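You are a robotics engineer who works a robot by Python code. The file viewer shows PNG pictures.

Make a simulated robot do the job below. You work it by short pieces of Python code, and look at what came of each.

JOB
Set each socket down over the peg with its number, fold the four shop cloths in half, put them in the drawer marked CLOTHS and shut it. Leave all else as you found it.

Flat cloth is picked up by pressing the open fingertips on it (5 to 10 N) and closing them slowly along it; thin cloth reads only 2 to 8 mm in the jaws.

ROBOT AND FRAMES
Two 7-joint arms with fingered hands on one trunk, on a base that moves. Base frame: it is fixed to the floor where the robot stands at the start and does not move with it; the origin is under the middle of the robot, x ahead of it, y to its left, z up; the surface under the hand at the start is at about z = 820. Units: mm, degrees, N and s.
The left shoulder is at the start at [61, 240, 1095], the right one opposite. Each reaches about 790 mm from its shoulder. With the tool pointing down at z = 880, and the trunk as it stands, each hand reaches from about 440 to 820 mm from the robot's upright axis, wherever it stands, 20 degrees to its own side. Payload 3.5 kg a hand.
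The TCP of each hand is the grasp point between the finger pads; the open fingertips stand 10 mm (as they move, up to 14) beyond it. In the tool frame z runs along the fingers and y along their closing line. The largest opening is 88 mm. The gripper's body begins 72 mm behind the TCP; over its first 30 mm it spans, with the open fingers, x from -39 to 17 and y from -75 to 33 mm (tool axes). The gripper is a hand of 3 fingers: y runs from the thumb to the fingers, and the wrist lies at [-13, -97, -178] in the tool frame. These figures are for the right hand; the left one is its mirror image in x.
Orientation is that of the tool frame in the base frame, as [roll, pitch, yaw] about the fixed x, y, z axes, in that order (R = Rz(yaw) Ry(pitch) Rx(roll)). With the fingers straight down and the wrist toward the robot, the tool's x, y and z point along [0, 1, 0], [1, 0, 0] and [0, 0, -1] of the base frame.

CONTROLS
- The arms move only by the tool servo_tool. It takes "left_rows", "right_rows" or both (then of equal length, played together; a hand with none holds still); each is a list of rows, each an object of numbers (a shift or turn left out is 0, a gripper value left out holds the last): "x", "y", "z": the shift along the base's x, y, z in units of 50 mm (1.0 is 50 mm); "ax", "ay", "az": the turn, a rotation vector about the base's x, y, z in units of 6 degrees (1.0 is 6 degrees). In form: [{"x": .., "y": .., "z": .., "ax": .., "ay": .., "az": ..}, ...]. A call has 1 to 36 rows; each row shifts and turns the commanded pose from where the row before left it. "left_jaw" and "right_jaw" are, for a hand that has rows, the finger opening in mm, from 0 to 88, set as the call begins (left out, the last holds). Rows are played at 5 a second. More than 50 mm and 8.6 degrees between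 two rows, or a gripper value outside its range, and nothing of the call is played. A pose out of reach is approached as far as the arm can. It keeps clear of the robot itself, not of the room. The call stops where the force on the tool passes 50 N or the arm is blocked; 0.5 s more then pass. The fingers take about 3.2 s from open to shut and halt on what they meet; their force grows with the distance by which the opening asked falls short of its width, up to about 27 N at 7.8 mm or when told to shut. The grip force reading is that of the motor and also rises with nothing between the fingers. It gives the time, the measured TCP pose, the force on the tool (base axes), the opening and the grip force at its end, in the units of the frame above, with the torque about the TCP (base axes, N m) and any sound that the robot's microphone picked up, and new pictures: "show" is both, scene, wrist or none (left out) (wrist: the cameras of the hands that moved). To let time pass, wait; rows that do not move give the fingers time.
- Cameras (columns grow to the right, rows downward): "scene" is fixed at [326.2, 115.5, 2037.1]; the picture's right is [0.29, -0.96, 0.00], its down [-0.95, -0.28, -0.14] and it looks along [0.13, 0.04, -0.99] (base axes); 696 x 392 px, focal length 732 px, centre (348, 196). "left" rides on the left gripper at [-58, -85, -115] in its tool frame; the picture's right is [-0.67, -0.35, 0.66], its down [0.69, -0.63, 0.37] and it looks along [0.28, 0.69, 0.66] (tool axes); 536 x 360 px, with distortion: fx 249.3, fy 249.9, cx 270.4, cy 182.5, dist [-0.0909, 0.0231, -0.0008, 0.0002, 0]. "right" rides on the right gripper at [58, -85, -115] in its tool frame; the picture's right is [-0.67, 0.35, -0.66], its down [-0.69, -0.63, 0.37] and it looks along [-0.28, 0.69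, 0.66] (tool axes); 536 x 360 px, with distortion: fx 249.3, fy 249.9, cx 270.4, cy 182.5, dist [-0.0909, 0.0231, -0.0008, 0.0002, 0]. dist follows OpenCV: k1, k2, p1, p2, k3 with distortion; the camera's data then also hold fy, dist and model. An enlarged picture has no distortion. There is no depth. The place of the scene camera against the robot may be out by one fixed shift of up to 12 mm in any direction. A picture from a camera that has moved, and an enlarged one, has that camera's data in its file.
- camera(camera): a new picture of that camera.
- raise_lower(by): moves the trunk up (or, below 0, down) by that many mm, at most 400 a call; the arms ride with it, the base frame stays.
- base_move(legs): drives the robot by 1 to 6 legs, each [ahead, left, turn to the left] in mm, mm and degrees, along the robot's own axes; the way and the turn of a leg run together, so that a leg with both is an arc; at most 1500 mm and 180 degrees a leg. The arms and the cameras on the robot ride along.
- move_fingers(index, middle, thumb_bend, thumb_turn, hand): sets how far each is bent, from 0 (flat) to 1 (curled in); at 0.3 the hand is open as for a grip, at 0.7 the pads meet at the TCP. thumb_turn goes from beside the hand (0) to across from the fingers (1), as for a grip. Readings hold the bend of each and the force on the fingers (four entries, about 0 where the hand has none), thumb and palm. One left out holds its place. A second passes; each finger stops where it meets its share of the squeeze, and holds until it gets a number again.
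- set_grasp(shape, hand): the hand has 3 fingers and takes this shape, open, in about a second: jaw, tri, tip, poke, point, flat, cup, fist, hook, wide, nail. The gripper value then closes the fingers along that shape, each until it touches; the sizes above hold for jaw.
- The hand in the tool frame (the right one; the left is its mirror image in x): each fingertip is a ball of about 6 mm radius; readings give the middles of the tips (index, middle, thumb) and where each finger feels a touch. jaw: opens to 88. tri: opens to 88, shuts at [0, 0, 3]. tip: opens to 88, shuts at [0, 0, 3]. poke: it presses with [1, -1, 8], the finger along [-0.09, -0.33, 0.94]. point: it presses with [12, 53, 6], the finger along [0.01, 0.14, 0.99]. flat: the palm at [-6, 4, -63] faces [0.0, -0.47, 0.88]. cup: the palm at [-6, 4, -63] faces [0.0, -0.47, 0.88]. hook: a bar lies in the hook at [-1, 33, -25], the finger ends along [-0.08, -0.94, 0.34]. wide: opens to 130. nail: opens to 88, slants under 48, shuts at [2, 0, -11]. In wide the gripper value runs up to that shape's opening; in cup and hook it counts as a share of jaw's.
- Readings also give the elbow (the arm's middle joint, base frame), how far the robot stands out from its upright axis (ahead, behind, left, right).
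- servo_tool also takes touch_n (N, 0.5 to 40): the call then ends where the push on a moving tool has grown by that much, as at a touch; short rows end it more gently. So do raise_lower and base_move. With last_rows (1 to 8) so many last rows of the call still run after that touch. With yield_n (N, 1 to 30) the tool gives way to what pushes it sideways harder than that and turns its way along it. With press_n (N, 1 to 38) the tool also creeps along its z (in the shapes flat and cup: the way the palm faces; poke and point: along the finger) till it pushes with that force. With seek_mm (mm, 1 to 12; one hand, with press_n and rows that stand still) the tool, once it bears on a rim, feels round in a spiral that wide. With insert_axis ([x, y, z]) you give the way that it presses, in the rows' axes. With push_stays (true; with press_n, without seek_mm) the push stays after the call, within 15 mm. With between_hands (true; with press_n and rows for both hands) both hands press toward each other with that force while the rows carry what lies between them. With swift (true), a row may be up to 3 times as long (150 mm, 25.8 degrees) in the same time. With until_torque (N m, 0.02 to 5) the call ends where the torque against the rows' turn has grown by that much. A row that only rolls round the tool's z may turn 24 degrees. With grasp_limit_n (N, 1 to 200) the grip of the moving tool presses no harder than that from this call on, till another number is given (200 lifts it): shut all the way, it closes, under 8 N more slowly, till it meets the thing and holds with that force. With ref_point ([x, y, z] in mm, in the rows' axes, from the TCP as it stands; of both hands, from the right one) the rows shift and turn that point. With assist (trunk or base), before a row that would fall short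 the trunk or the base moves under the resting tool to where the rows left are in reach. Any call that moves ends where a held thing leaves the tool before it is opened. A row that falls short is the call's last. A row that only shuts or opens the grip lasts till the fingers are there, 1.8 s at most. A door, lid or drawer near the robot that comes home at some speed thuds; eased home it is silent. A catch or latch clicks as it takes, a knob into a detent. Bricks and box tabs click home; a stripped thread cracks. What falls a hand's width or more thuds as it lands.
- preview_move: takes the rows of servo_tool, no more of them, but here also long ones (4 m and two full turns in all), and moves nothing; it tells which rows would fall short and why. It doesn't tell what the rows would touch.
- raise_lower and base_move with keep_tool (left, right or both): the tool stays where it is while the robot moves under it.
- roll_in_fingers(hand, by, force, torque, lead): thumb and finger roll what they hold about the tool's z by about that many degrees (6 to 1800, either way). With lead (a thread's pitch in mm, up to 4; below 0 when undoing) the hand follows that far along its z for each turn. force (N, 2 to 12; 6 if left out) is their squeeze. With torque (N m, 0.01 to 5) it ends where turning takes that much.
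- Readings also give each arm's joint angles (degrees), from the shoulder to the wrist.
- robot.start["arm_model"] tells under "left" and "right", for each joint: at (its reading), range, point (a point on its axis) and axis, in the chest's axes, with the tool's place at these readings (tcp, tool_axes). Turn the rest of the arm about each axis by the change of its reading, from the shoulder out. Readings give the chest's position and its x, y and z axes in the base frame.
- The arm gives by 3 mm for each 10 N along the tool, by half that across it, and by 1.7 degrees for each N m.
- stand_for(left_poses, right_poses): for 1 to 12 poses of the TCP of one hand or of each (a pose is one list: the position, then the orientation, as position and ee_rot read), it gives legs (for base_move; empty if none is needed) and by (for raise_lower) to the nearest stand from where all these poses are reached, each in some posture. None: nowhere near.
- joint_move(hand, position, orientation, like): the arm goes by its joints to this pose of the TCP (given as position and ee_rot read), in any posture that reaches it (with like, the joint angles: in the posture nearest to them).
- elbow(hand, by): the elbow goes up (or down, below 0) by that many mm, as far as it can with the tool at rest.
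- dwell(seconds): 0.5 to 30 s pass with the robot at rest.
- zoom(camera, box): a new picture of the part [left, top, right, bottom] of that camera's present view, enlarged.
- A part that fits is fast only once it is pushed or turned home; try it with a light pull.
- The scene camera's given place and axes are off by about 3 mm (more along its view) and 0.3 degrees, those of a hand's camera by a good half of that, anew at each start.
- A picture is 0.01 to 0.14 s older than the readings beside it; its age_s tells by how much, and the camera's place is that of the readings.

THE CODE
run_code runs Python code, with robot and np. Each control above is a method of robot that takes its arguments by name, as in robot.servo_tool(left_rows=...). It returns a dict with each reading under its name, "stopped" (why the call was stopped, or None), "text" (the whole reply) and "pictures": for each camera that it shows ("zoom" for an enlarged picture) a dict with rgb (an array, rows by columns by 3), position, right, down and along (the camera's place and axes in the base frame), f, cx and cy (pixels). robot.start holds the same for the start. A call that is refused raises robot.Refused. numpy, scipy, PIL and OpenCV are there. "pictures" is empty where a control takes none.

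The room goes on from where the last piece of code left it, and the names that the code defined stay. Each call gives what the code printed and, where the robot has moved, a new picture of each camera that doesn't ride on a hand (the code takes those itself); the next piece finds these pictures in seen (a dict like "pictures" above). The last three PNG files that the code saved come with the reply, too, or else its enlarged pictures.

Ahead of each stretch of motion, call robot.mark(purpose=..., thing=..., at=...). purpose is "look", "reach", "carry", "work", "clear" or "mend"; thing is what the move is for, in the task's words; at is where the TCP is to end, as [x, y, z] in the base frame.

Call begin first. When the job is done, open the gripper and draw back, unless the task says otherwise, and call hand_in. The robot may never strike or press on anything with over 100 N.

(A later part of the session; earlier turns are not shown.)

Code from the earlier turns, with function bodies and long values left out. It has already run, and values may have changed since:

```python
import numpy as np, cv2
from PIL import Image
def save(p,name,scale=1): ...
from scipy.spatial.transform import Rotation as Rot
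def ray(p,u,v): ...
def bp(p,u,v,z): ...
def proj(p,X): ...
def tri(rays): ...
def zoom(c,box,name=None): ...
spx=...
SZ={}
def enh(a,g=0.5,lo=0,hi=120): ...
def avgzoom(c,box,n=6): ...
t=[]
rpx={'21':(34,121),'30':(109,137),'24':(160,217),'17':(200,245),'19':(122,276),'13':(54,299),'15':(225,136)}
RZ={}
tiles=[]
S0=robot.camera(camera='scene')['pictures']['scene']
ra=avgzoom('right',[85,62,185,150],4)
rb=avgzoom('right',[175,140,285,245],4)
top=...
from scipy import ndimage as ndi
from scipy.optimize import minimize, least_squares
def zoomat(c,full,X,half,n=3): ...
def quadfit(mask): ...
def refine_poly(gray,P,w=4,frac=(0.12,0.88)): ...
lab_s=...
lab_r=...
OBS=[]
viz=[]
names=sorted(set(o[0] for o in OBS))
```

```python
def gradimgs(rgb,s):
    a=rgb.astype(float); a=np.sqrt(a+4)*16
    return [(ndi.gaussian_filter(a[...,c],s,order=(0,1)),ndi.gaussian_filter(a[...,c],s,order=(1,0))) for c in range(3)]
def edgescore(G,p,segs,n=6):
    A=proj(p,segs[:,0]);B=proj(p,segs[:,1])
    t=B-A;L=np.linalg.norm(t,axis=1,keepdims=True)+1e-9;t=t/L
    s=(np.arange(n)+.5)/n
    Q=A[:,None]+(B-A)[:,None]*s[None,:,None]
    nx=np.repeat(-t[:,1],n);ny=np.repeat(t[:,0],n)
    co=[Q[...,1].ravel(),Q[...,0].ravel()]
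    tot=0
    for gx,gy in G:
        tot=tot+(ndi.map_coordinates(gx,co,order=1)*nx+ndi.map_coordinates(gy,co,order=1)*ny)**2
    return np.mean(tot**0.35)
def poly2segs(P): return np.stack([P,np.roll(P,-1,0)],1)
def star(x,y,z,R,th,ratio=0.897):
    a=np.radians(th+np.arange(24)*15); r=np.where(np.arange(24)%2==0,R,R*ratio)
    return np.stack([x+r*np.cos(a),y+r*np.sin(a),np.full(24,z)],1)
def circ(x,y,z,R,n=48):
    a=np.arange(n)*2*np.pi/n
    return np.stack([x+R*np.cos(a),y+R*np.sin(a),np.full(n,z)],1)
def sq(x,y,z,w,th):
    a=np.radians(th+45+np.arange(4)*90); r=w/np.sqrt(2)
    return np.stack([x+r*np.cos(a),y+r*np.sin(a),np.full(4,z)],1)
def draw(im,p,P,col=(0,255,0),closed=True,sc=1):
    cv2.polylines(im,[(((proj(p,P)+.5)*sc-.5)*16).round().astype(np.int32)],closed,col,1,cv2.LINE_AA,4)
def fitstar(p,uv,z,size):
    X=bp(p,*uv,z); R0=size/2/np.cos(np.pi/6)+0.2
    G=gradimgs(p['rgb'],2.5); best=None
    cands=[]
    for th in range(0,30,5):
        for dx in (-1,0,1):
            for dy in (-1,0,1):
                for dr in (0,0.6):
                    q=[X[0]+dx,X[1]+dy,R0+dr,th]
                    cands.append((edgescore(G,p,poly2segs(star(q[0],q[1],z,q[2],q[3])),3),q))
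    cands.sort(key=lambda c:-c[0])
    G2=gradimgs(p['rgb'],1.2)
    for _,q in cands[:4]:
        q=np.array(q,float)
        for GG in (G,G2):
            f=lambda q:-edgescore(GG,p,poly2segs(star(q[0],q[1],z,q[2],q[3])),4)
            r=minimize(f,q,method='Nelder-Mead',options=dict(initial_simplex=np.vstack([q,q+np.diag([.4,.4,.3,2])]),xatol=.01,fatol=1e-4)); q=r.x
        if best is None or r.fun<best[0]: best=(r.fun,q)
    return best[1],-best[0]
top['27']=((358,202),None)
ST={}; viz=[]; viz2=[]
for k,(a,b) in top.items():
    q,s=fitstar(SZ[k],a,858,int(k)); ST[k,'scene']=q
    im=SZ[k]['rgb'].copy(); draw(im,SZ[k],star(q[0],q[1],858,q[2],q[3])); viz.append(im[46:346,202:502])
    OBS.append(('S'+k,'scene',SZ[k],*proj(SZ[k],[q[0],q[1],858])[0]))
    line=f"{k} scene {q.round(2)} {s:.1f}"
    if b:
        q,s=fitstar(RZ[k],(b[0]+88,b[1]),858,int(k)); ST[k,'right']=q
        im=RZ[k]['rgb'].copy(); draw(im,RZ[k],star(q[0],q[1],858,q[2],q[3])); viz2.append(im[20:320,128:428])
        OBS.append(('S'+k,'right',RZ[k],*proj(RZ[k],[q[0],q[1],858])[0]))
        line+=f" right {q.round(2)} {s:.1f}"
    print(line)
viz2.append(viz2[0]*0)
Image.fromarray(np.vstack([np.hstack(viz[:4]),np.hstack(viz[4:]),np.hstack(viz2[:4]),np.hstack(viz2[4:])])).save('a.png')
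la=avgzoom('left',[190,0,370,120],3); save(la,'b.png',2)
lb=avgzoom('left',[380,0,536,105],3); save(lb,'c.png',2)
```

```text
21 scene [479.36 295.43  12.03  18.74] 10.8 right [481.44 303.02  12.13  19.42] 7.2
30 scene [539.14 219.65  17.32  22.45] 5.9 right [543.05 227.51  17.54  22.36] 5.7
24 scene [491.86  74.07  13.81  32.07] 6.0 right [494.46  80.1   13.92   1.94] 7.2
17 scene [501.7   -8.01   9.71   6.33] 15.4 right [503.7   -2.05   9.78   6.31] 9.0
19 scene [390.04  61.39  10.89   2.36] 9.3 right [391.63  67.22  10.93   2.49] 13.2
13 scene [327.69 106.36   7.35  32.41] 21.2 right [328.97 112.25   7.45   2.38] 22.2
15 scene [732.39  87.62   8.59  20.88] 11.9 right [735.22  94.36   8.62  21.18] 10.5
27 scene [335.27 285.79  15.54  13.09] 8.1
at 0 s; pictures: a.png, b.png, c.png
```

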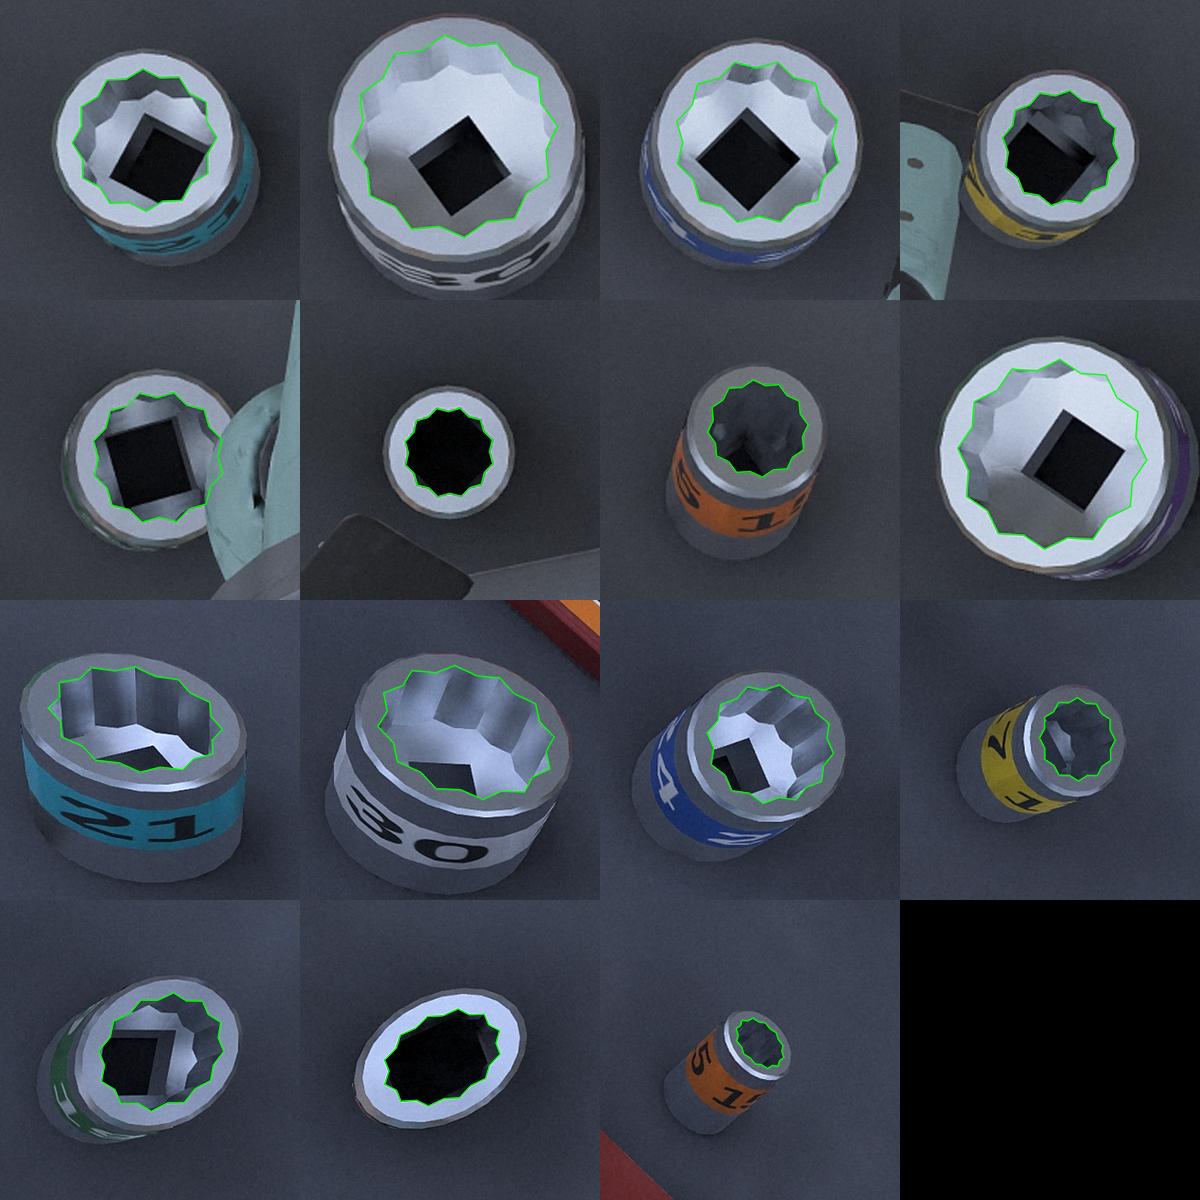

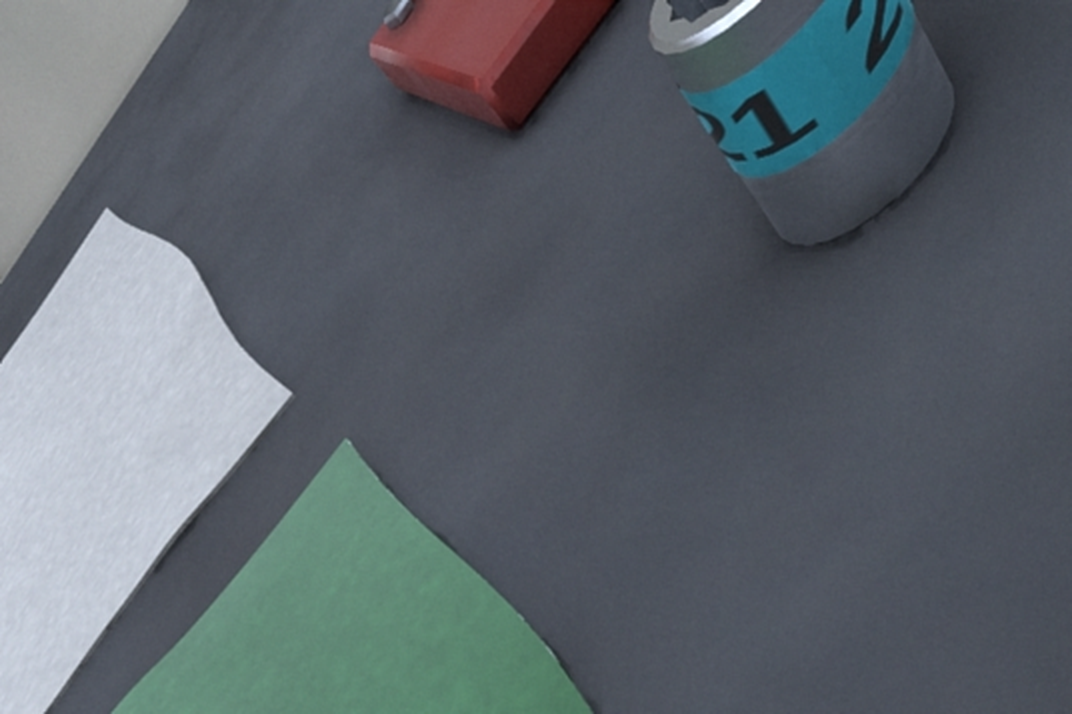

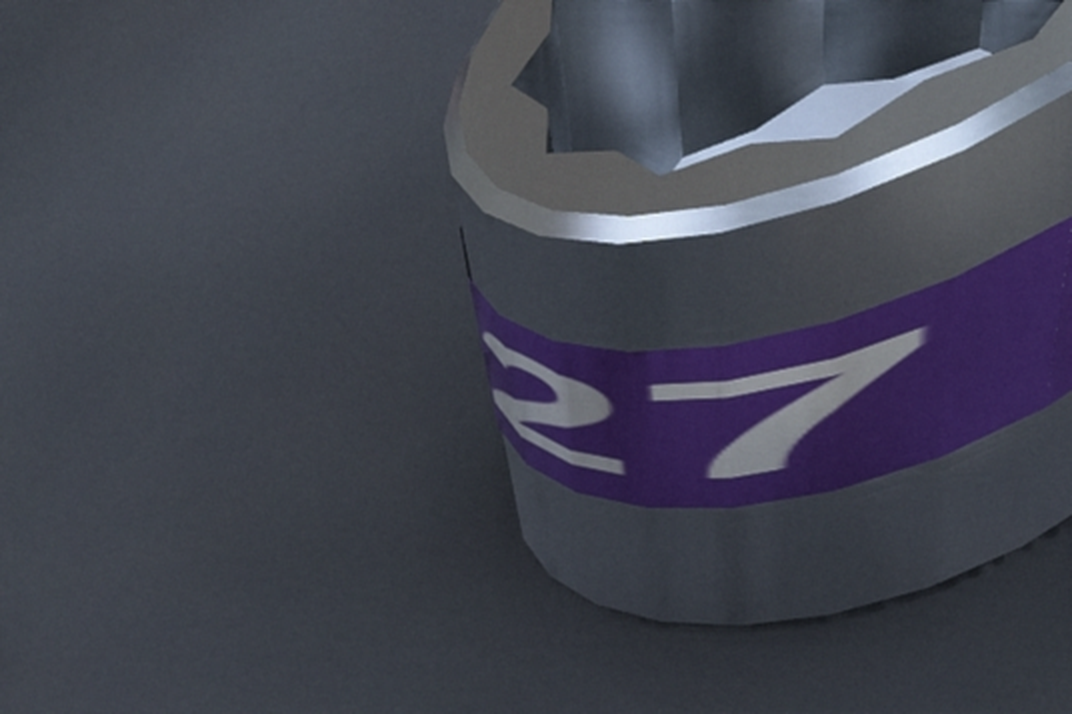

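```python
cor={'Gfr':{'scene':(237,116),'right':(39,63),'left':(246,72)},
     'Wnr':{'scene':(244,92),'right':(63,53),'left':(237,63)},
     'Wfr':{'right':(158,22),'left':(205,33)},
     'Gnr':{'scene':(182,258),'left':(370,242)}}
tiles=[];CZ={}
for nm,d in cor.items():
    for cam,(u,v) in d.items():
        W,H=(696,392) if cam=='scene' else (536,360)
        hh=22; hw=int(hh*W/H)
        p=avgzoom(cam,[u-hw,v-hh,u+hw,v+hh],3); CZ[nm,cam]=p
        h,w=p['rgb'].shape[:2]
        t=p['rgb'][h//2-100:h//2+100,w//2-100:w//2+100]; p['off']=(w//2-100,h//2-100)
        t=cv2.resize(enh(t,0.8,0,200),None,fx=2,fy=2,interpolation=cv2.INTER_CUBIC)
        cv2.putText(t,nm+cam,(5,20),0,0.6,(255,255,0),1); tiles.append(t)
tiles+= [tiles[0]*0]*2
Image.fromarray(np.vstack([np.hstack(tiles[:4]),np.hstack(tiles[4:8]),np.hstack(tiles[8:12])])).save('a.png')
```

```text
at 0 s; pictures: a.png
```

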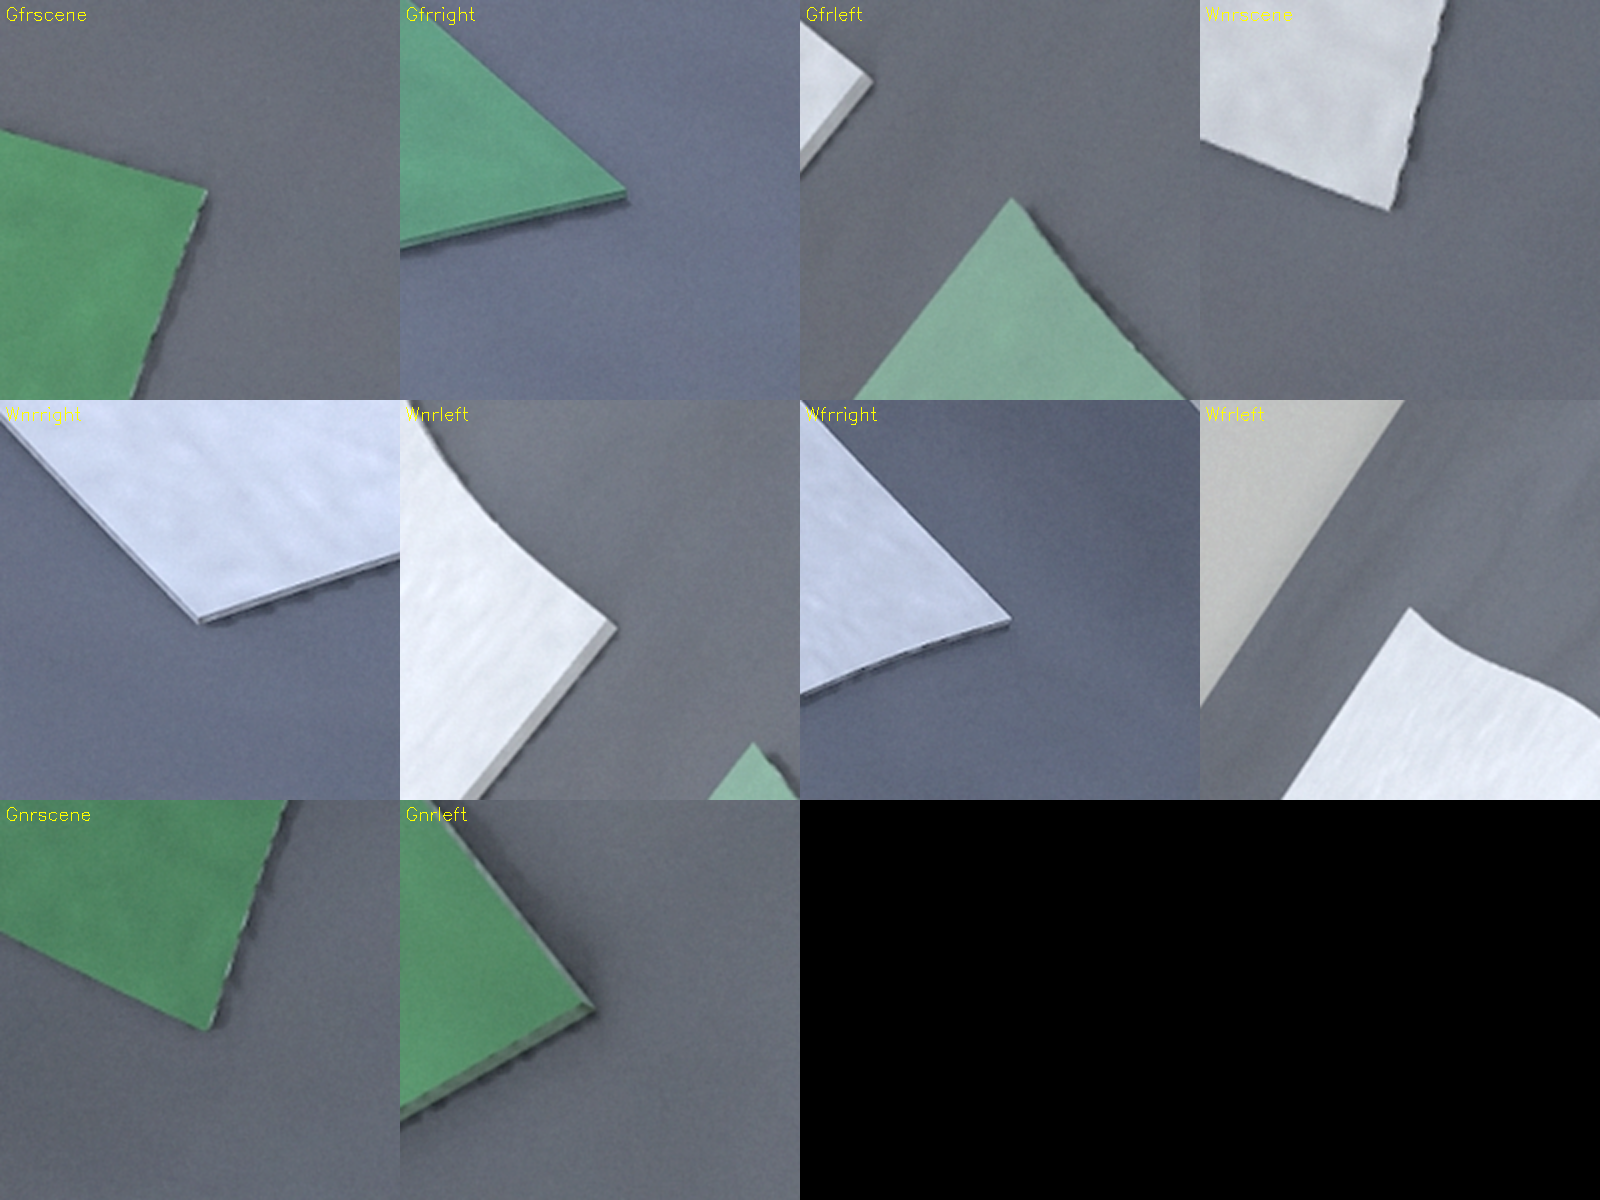

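```python
cc={('Gfr','scene'):(207,190),('Gfr','right'):(225,188),('Gfr','left'):(211,197),('Wnr','scene'):(191,210),('Wnr','right'):(199,217),('Wnr','left'):(208,220),('Wfr','right'):(210,218),('Wfr','left'):(210,207),('Gnr','scene'):(208,230),('Gnr','left'):(183,201)}
for (nm,cam),(u,v) in cc.items():
    p=CZ[nm,cam]; OBS.append(('C'+nm,cam,p,p['off'][0]+(u+.5)/2-.5,p['off'][1]+(v+.5)/2-.5))
def frame_of(p):
    M=np.stack([p['right'],p['down'],p['along']],1); U,_,Vt=np.linalg.svd(M); return U@Vt
def corr(p,c):
    # c: shift(3) and rotvec deg (3), in camera's own axes
    M=frame_of(p); q=dict(p)
    q['position']=np.array(p['position'])+M@c[:3]
    M2=M@Rot.from_rotvec(np.radians(c[3:6])).as_matrix()
    q['right'],q['down'],q['along']=M2.T
    return q
cams=['scene','right','left']
def bundle(OBS,prior={'scene':(7,.3),'right':(1.7,.18),'left':(1.7,.18)},zsame=True,verbose=True,extra=None):
    names=sorted(set(o[0] for o in OBS)); idx={n:i for i,n in enumerate(names)}
    X0=[]
    for nm in names:
        o=[o for o in OBS if o[0]==nm][0]
        X0.append(bp(o[2],o[3],o[4],{'L':834,'S':858,'C':822,'P':850}.get(nm[0],830)))
    x0=np.concatenate([np.zeros(18),[834,858,822,850],np.ravel(X0)])
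    rays=[]
    for o in OBS:
        org,d=ray(o[2],o[3],o[4]); M=frame_of(o[2]); rays.append((org,M,M.T@d))
    def res(x):
        C={c:x[6*i:6*i+6] for i,c in enumerate(cams)}; zz=dict(zip('LSCP',x[18:22])); P=x[22:].reshape(-1,3); r=[]
        RC={c:Rot.from_rotvec(np.radians(C[c][3:])).as_matrix() for c in cams}
        for o,(org,M,dc) in zip(OBS,rays):
            v=RC[o[1]].T@(M.T@(P[idx[o[0]]]-org)-C[o[1]][:3])
            e=np.cross(v,dc)
            r+=list(e/(0.15 if o[0][0]!='C' else 0.3))
        for nm in names:
            if nm[0] in zz: r.append((P[idx[nm],2]-zz[nm[0]])/{'L':0.05,'S':0.1 if zsame else 5,'C':0.7,'P':0.05}[nm[0]])
        r+= [(zz['C']-822.5)/1.5,(zz['P']-850)/50]
        for c in cams: r+=list(C[c][:3]/prior[c][0])+list(C[c][3:]/prior[c][1])
        if extra: r+=list(extra(C,zz,{n:P[idx[n]] for n in names}))
        return np.array(r)
    s=least_squares(res,x0,loss='soft_l1',f_scale=2.0)
    x=s.x; C={c:x[6*i:6*i+6] for i,c in enumerate(cams)}; P={n:x[22:].reshape(-1,3)[idx[n]] for n in names}
    if verbose:
        cov=np.linalg.pinv(s.jac.T@s.jac); sd=np.sqrt(np.diag(cov))
        print('rms',np.sqrt(np.mean(s.fun**2)),'z',x[18:22].round(2),sd[18:22].round(2))
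        for i,c in enumerate(cams): print(c,C[c].round(2),sd[6*i:6*i+6].round(2))
        for n in names:
            if n[0]!='L' or n[3:]=='fl': print(n,P[n].round(2),sd[22:].reshape(-1,3)[idx[n]].round(2),[round(float(np.linalg.norm(s.fun[3*j:3*j+3])),1) for j,o in enumerate(OBS) if o[0]==n])
    return C,P,x[18:22]
CAL,PT,ZZ=bundle(OBS,zsame=False)
```

```text
rms 0.3504761044748304 z [835.1  859.27 822.5  850.  ] [ 1.37  2.47  1.27 50.  ]
scene [-0.31 -3.19 -5.73  0.09 -0.31 -0.03] [3.96 4.35 4.56 0.2  0.19 0.12]
right [-1.18 -1.52 -0.55  0.03  0.14  0.01] [1.59 1.43 1.27 0.12 0.12 0.1 ]
left [ 1.92 -1.03 -0.39 -0.    0.07 -0.01] [1.43 1.44 1.33 0.13 0.14 0.15]
CGfr [571.51 394.17 822.39] [2.01 1.69 1.27] [0.3, 0.3, 0.3]
CGnr [310.53 405.97 822.52] [1.47 1.62 1.46] [0.0, 0.0]
CWfr [874.28 402.87 822.8 ] [3.51 2.07 1.43] [0.3, 0.2]
CWnr [613.08 396.49 822.31] [2.14 1.73 1.28] [0.1, 0.2, 0.2]
L13fl [626.02 296.58 835.1 ] [2.15 1.6  1.37] [0.1, 0.1]
L15fl [626.66 256.25 835.1 ] [2.15 1.57 1.37] [0.2, 0.2]
L17fl [627.16 213.41 835.09] [2.15 1.57 1.37] [1.2, 1.4]
L19fl [627.9 168.1 835.1] [2.16 1.6  1.37] [0.1, 0.1]
L21fl [628.23 120.32 835.09] [2.17 1.65 1.37] [1.2, 1.3]
L24fl [629.03  69.48 835.1 ] [2.19 1.74 1.37] [0.7, 0.8]
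L27fl [630.01  14.95 835.1 ] [2.22 1.87 1.37] [1.0, 1.2]
L30fl [632.94 -41.55 835.1 ] [2.26 2.03 1.37] [0.0, 0.0]
S13 [329.96 113.79 858.47] [1.44 1.51 4.59] [0.2, 0.2]
S15 [736.5   95.53 858.76] [2.55 1.78 1.41] [0.2, 0.2]
S17 [504.92  -0.86 858.03] [1.85 1.83 1.5 ] [0.1, 0.1]
S19 [392.67  68.68 858.03] [1.56 1.61 2.11] [0.2, 0.2]
S21 [482.23 304.06 859.02] [1.72 1.5  1.47] [0.1, 0.1]
S24 [494.72  81.63 860.08] [1.78 1.61 1.56] [0.0, 0.0]
S27 [337.39 294.16 859.27] [1.44 1.65 5.58] [0.0]
S30 [541.65 227.61 862.7 ] [1.87 1.49 1.43] [0.2, 0.2]
at 0 s; pictures: none, as the robot has not moved
```

```python
def C_(p,cam): return corr(p,CAL[cam])
SK={}; viz=[]
ztop={'13':858.3,'15':858.3,'17':858.3,'19':858.3,'21':858.3,'24':860.3,'27':862,'30':862.5}
for k in ['13','15','17','19','21','24','27','30']:
    p=C_(SZ[k],'scene'); o=[o for o in OBS if o[0]=='S'+k and o[1]=='scene'][0]
    X=bp(p,o[3],o[4],ztop[k]); q,s=fitstar(p,(o[3],o[4]),ztop[k],int(k))
    G=gradimgs(p['rgb'],1.5)
    res=[]
    for th in (q[3]%30+np.array([0,30,60])):
        res.append(max((edgescore(G,p,poly2segs(sq(q[0],q[1],z,w,th)),12),z,w,th) for z in np.arange(820,848,1.) for w in np.arange(12.5,14.6,.25)))
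    best=max(res)
    Rb=max((edgescore(G,p,poly2segs(circ(q[0],q[1],ztop[k]-1,R)),2),R) for R in np.arange(int(k)*0.6+3,int(k)*0.7+5,0.05))[1]
    SK[k]=dict(x=q[0],y=q[1],top=ztop[k],th=best[3],R=Rb)
    print(k,q.round(2),np.round(res,1).tolist(),round(Rb,2))
    im=enh(p['rgb'],0.6,0,220); draw(im,p,sq(q[0],q[1],best[1],best[2],best[3])); draw(im,p,circ(q[0],q[1],ztop[k]-1,Rb),(255,0,0)); draw(im,p,circ(q[0],q[1],820.5,Rb),(255,255,0)); viz.append(im[:,152:544])
Image.fromarray(np.vstack([np.hstack(viz[:4]),np.hstack(viz[4:])])).save('a.png')
peg_s={'13':(313,83),'15':(336,90),'17':(360,96),'19':(386,103),'21':(413,111),'24':(443,119),'27':(474,128),'30':(508,137)}
peg_r={'13':(133,87),'15':(149,103),'17':(166,119),'19':(183,135),'21':(201,152),'24':(218,169),'27':(237,187),'30':(255,204)}
PZ={};v1=[];v2=[]
for k in peg_s:
    u,v=peg_s[k]; p=avgzoom('scene',[u-36,v-20,u+35,v+20],4); PZ[k,'scene']=p; v1.append(enh(p['rgb'][96:296,248:448],.8,10,130))
    u,v=peg_r[k]; p=avgzoom('right',[u-27,v-18,u+27,v+18],4); PZ[k,'right']=p; v2.append(enh(p['rgb'][78:278,168:368],.8,10,130))
Image.fromarray(np.vstack([np.hstack(v1),np.hstack(v2)])).save('b.png')
```

```text
13 [329.98 113.81   7.38   2.49] [[9.3, 847.0, 13.0, 2.5], [9.4, 847.0, 13.0, 32.5], [9.7, 833.0, 13.0, 62.5]] 10.8
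15 [736.66  95.47   8.63  20.92] [[3.1, 821.0, 12.8, 20.9], [3.4, 822.0, 12.5, 50.9], [3.3, 847.0, 14.2, 80.9]] 12.05
17 [504.88  -0.84   9.75   6.37] [[5.5, 847.0, 14.2, 6.4], [5.0, 845.0, 12.8, 36.4], [6.6, 837.0, 12.5, 66.4]] 13.3
19 [392.67  68.72  10.95  31.92] [[3.4, 836.0, 12.5, 1.9], [11.6, 836.0, 12.5, 31.9], [3.8, 820.0, 14.5, 61.9]] 14.5
21 [482.31 304.17  12.1   18.81] [[4.7, 832.0, 12.5, 18.8], [4.8, 836.0, 12.5, 48.8], [13.5, 836.0, 12.5, 78.8]] 15.75
24 [494.68  81.62  13.85   1.99] [[4.1, 820.0, 13.2, 2.0], [3.8, 829.0, 12.5, 32.0], [16.1, 837.0, 12.5, 62.0]] 17.6
27 [337.37 293.74  15.58  13.17] [[3.5, 837.0, 12.5, 13.2], [3.5, 837.0, 12.5, 43.2], [14.0, 837.0, 12.5, 73.2]] 19.45
30 [541.69 227.58  17.35  22.5 ] [[3.6, 837.0, 12.5, 22.5], [15.4, 837.0, 12.5, 52.5], [3.6, 826.0, 13.0, 82.5]] 21.3
at 0 s; pictures: a.png, b.png
```

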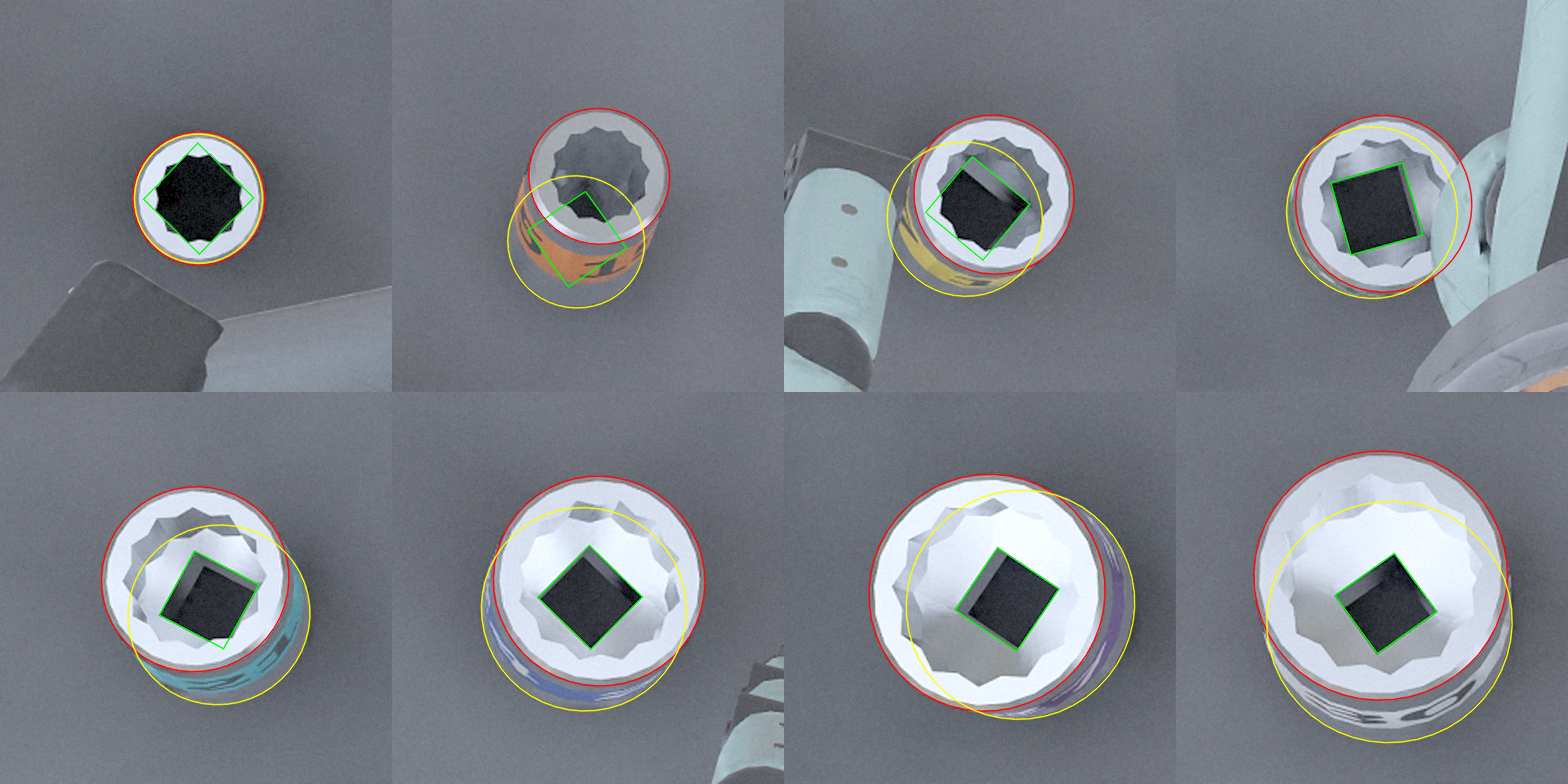

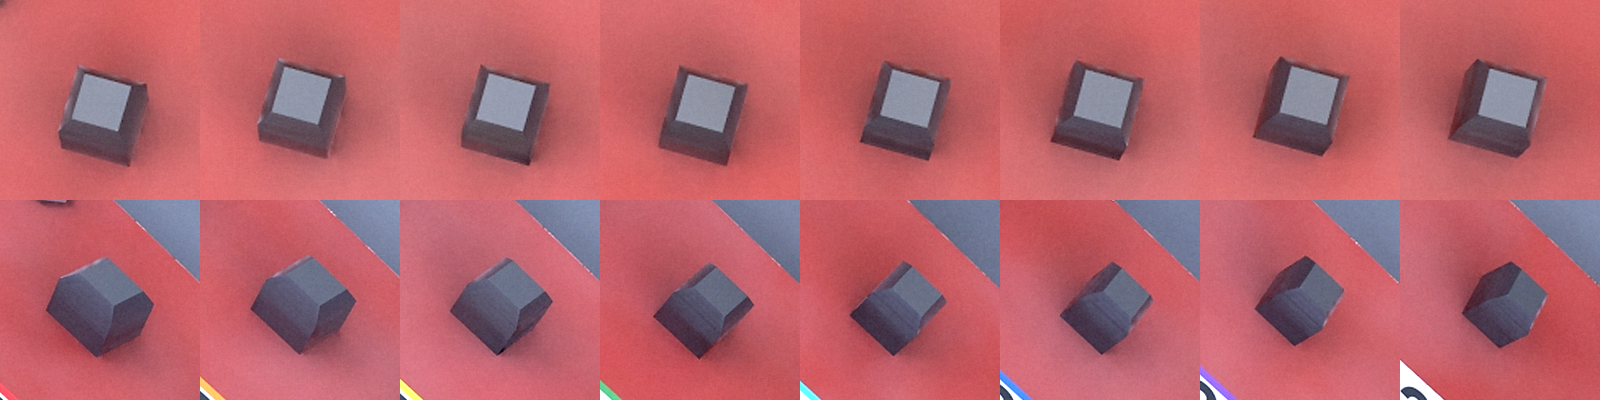

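```python
SK['15']['th']=50.9
def pegsegs(x,y,zt,wt,zm,wm,th,zb=835.1):
    T=sq(x,y,zt,wt,th); M=sq(x,y,zm,wm,th); B=sq(x,y,zb,wm,th)
    return T,M,B
PG={};v1=[];v2=[]
for k in peg_s:
    ps=C_(PZ[k,'scene'],'scene'); pr=C_(PZ[k,'right'],'right')
    Gs=gradimgs(ps['rgb'],1.5);Gr=gradimgs(pr['rgb'],1.5)
    g=ps['rgb'].astype(float)[...,2]; g=ndi.gaussian_filter(g,2); m=g>0.8*g[120:280,270:430].max(); m[:120]=0;m[280:]=0;m[:,:270]=0;m[:,430:]=0
    cy,cx=ndi.center_of_mass(m)
    X=bp(ps,cx,cy,849)
    f=lambda q:-edgescore(Gs,ps,poly2segs(sq(q[0],q[1],849,q[2],q[3])),12)
    q=np.array([X[0],X[1],8,1.]); q=minimize(f,q,method='Nelder-Mead',options=dict(initial_simplex=np.vstack([q,q+np.diag([.2,.2,.3,2])]))).x
    uv=proj(ps,[q[0],q[1],849])[0]
    sc=[]
    for z in np.arange(844,854,.1):
        X=bp(ps,*uv,z); sc.append((edgescore(Gr,pr,poly2segs(sq(X[0],X[1],z,q[2],q[3])),12),z))
    z=max(sc)[1]; X=bp(ps,*uv,z); PG[k]=X
    print(k,X.round(2),q[2:].round(2))
    for p,v,sl in ((ps,v1,np.s_[96:296,248:448]),(pr,v2,np.s_[78:278,168:368])):
        im=enh(p['rgb'],.8,10,130)
        for P,col in zip(pegsegs(X[0],X[1],z,q[2],z-5,12,q[3]),[(0,255,0),(255,255,0),(0,255,255)]): draw(im,p,P,col)
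        v.append(im[sl])
Image.fromarray(np.vstack([np.hstack(v1),np.hstack(v2)])).save('b.png')
# rectified top view
def rectify(p,x0,x1,y0,y1,z,res=1.0):
    xs=np.arange(x1,x0,-res); ys=np.arange(y1,y0,-res)
    Xg,Yg=np.meshgrid(xs,ys,indexing='ij')
    P=np.stack([Xg.ravel(),Yg.ravel(),np.full(Xg.size,z)],1)
    uv=proj(p,P).astype(np.float32)
    D=P-p['position']; dep=D@p['along']; rr=np.hypot(D@p['right'],D@p['down'])/np.maximum(dep,1e-6)
    uv[(dep<=0)|(rr>1.6)]=-10
    return cv2.remap(p['rgb'],uv[:,0].reshape(Xg.shape),uv[:,1].reshape(Xg.shape),cv2.INTER_CUBIC)
def grid(im,x0,x1,y0,y1,res,step=100):
    im=im.copy()
    for x in np.arange(np.ceil(x0/step)*step,x1,step):
        r=int((x1-x)/res); im[r,::4]=(255,255,0); cv2.putText(im,str(int(x)),(2,r-2),0,0.4,(255,255,0),1)
    for y in np.arange(np.ceil(y0/step)*step,y1,step):
        c=min(int((y1-y)/res),im.shape[1]-1); im[::4,c]=(255,255,0); cv2.putText(im,str(int(y)),(c+2,12),0,0.4,(255,255,0),1)
    return im
b=(150,1000,-350,1050)
Image.fromarray(grid(rectify(C_(S0,'scene'),*b,821,1),*b,1)).save('a.png')
```

```text
13 [655.89 283.62 848.  ] [8.29 1.38]
15 [656.53 243.28 847.9 ] [8.3  1.29]
17 [657.19 200.46 847.8 ] [8.28 1.14]
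19 [657.75 155.15 848.2 ] [8.29 1.18]
21 [658.57 107.41 847.9 ] [8.32 0.49]
24 [659.31  56.57 848.  ] [8.28 1.26]
27 [660.08   2.02 848.1 ] [8.31 1.02]
30 [660.91 -56.12 848.3 ] [8.28 0.71]
at 0 s; pictures: b.png, a.png
```

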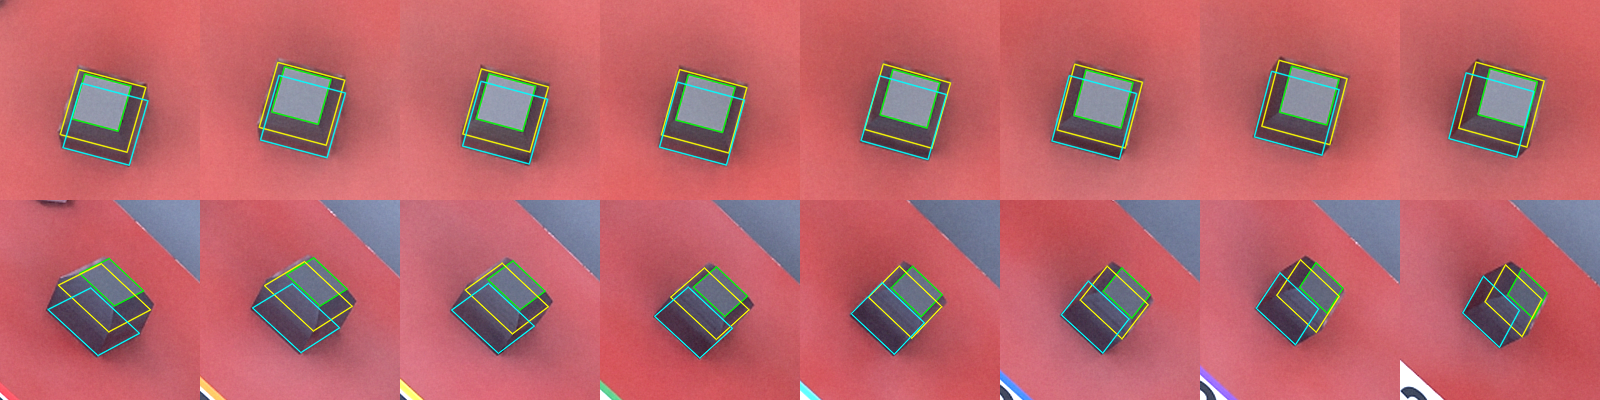

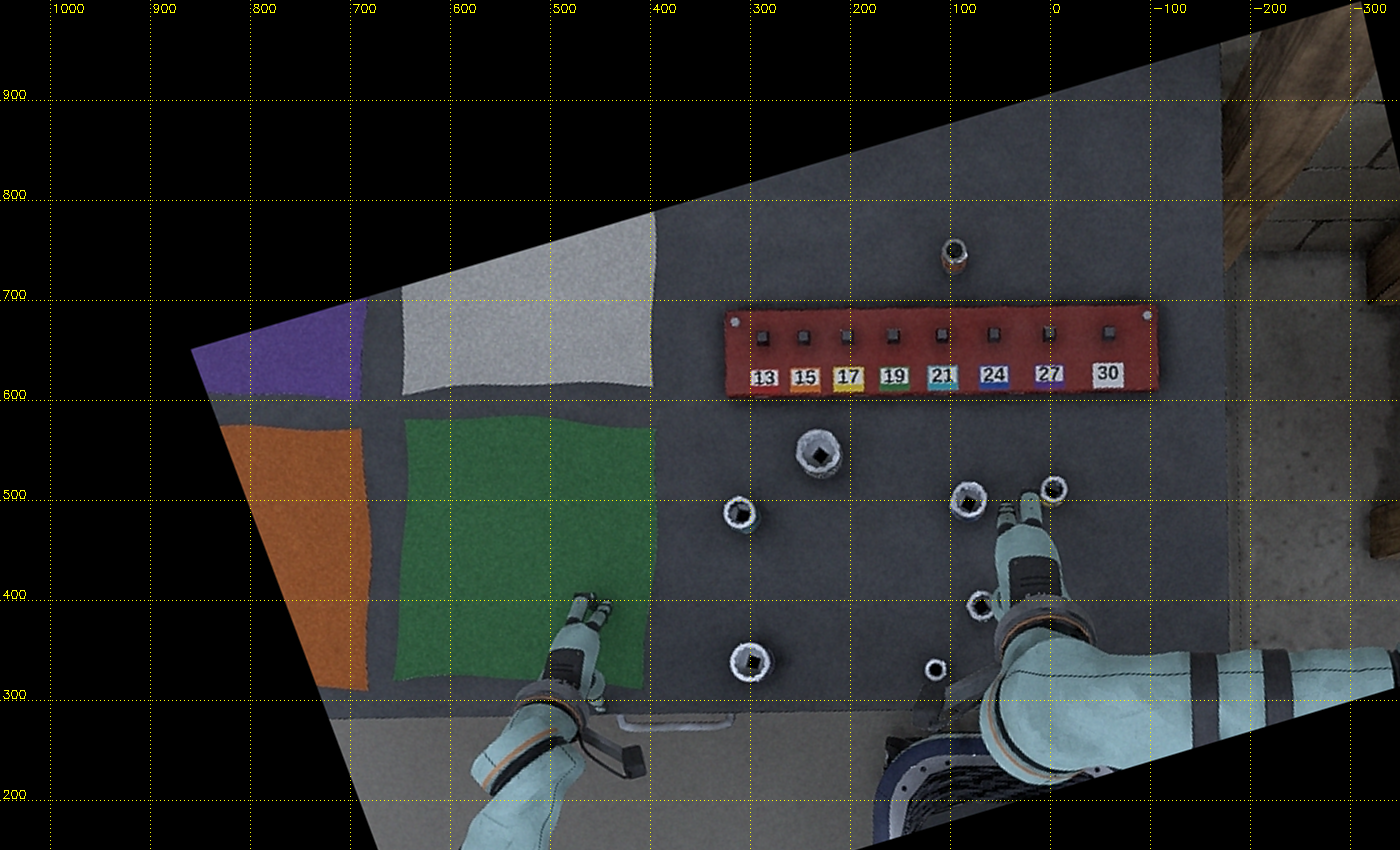

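```python
R0m=np.array([[0,1,0],[1,0,0],[0,0,-1.]]).T
def Rdown(yaw=0,lean=0,side=0):
    # lean>0: fingers point away from the wrist side (forward); side: about the forward axis
    return Rot.from_euler('z',yaw,degrees=True)*Rot.from_euler('y',-lean,degrees=True)*Rot.from_euler('x',side,degrees=True)*Rot.from_matrix(R0m)
ST_=dict(robot.start)
def upd(r):
    for k,v in r.items():
        if k not in('pictures','text'): ST_[k]=v
    return r
def pose(h): return np.array(ST_[h+'_position'],float),Rot.from_euler('xyz',ST_[h+'_ee_rot'],degrees=True)
def mkrow(dp,dR):
    v=np.degrees(dR.as_rotvec())/6; d=np.array(dp)/50
    return dict(x=float(d[0]),y=float(d[1]),z=float(d[2]),ax=float(v[0]),ay=float(v[1]),az=float(v[2]))
def rows_from(p0,R0,seq):
    rows=[]
    for p,R in seq:
        rows.append(mkrow(np.array(p)-p0,R*R0.inv())); p0,R0=np.array(p,float),R
    return rows
def prev(left=None,right=None):
    kw={}
    if left: kw['left_rows']=rows_from(*pose('left'),left)
    if right: kw['right_rows']=rows_from(*pose('right'),right)
    if left and right:
        n=max(len(left),len(right))
        for k in kw: kw[k]+= [dict(x=0)]*(n-len(kw[k]))
    try:
        r=robot.preview_move(**kw); return r['text']
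    except robot.Refused as e: return 'REFUSED '+str(e)
print(prev(right=[((494.7,81.6,930),Rdown(5)),((494.7,81.6,846),Rdown(5)),((494.7,81.6,900),Rdown(5)),((659.3,56.6,900),Rdown(34)),((659.3,56.6,860),Rdown(34))]))
print(prev(left=[((344,443,900),Rdown(0)),((337,294,900),Rdown(-35)),((337,294,848),Rdown(-35))]))
print(prev(left=[((344,443,900),Rdown(0)),((736.7,95.5,900),Rdown(-20)),((736.7,95.5,846),Rdown(-20))]))
e=lambda R:list(R.as_euler('xyz',degrees=True))
print(robot.stand_for(left_poses=[[736.7,95.5,846]+e(Rdown(-20)),[330,114,846]+e(Rdown(-45)),[661,-56,860]+e(Rdown(-25))])['text'])
```

```text
every row is in reach
right fingertips at the last pose, as now bent (base frame): [[696.0, 87.0, 859.0], [705.0, 76.0, 858.0], [617.0, 27.0, 860.0]]
every row is in reach
left fingertips at the last pose, as now bent (base frame): [[373.0, 261.0, 848.0], [382.0, 272.0, 847.0], [295.0, 322.0, 849.0]]
every row is in reach
left fingertips at the last pose, as now bent (base frame): [[780.0, 73.0, 846.0], [786.0, 86.0, 845.0], [689.0, 112.0, 847.0]]
legs: [[0.0, -75.0, 0.0], [0.0, 0.0, -60.0]]
by: 0.0
at 0 s; pictures: scene
```

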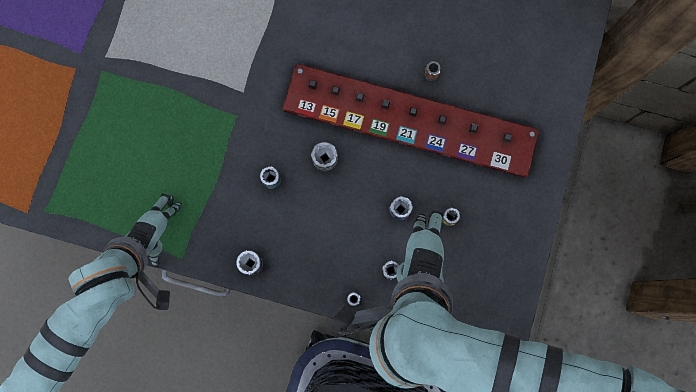

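```python
def ok(h,p,R,via=None):
    p0,R0=pose(h)
    seq=[((p0[0],p0[1],max(p0[2],920)),R0)]+(via or [])+[((p[0],p[1],p[2]+60),R),(p,R)]
    t=prev(**{h:seq}); return t
for k in ['13','19','17','24','15','21','27','30']:
    s=SK[k]
    for h,ys in (('left',(-90,-70,-50,-30,-10,10,30)),('right',(-30,-10,10,30,50,70,90))):
        print(k,h,'sock',''.join('Y' if ok(h,(s['x'],s['y'],846),Rdown(y)).startswith('every') else '.' for y in ys),
          'peg',''.join('Y' if ok(h,(PG[k][0],PG[k][1],860),Rdown(y)).startswith('every') else '.' for y in ys))
print(ok('left',(330,114,846),Rdown(-50)))
print(ok('right',(656,284,860),Rdown(40)))
```

```text
13 left sock Y...... peg .YYYYYY
13 right sock YYYYYYY peg .......
19 left sock YY..... peg YYYYYYY
19 right sock YYYYYY. peg ...Y...
17 left sock YYY.Y.. peg YYYYYYY
17 right sock YYYYY.. peg .......
24 left sock YYYYYY. peg YYYYYYY
24 right sock YYYYY.. peg YYYY...
15 left sock ...YYYY peg YYYYYYY
15 right sock ....... peg .......
21 left sock YYYYYYY peg YYYYYYY
21 right sock ....... peg .YYY...
27 left sock YYYY... peg .YYYYY.
27 right sock .....Y. peg YYYY...
30 left sock YYYYYYY peg .YYYY..
30 right sock ..YYY.. peg YYYY...
left hand would fall short: row 2, 3 (row 2: joint 1, 4 at its end (1 is at the shoulder); short by 218.0 mm and 33.0 degrees; another posture of the arm reaches the last pose; with assist the robot looks for a place from which the rows are in reach)
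left fingertips at the last pose, as now bent (base frame): [[357.0, 72.0, 846.0], [368.0, 81.0, 845.0], [297.0, 151.0, 847.0]]
right hand would fall short: row 2, 3 (row 2: the arm would meet the robot's body; short by 120.0 mm and 12.0 degrees; no clear posture reaches the last pose from here; it does with the base 71.0 mm ahead and 71.0 to the left and the trunk moved by -150.0; with assist the robot looks for a place from which the rows are in reach)
right fingertips at the last pose, as now bent (base frame): [[689.0, 318.0, 859.0], [699.0, 308.0, 858.0], [617.0, 251.0, 860.0]]
at 0 s; pictures: scene
```

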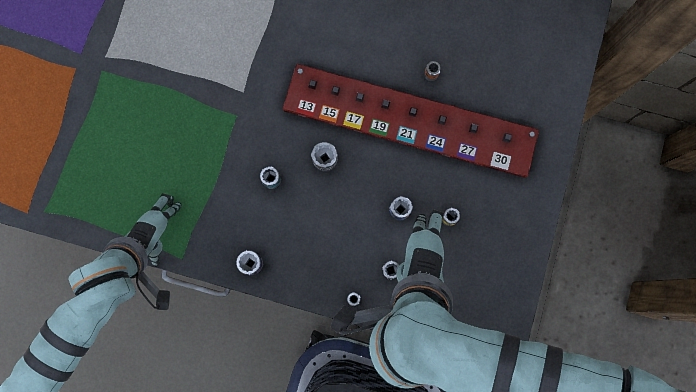

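```python
a=avgzoom('scene',[500,0,696,392],2); b=avgzoom('right',[200,160,500,360],2)
Image.fromarray(enh(a['rgb'],.7,0,200)).resize((1392,784)).save('a.png'); Image.fromarray(enh(b['rgb'],.7,0,200)).resize((1072,714)).save('b.png')
print(a['f'],a['cx'],a['cy'],b['f'],b['cx'],b['cy'])
```

```text
731.5 348.0 196.0 408.3 122.7 38.9
at 0 s; pictures: a.png, b.png
```

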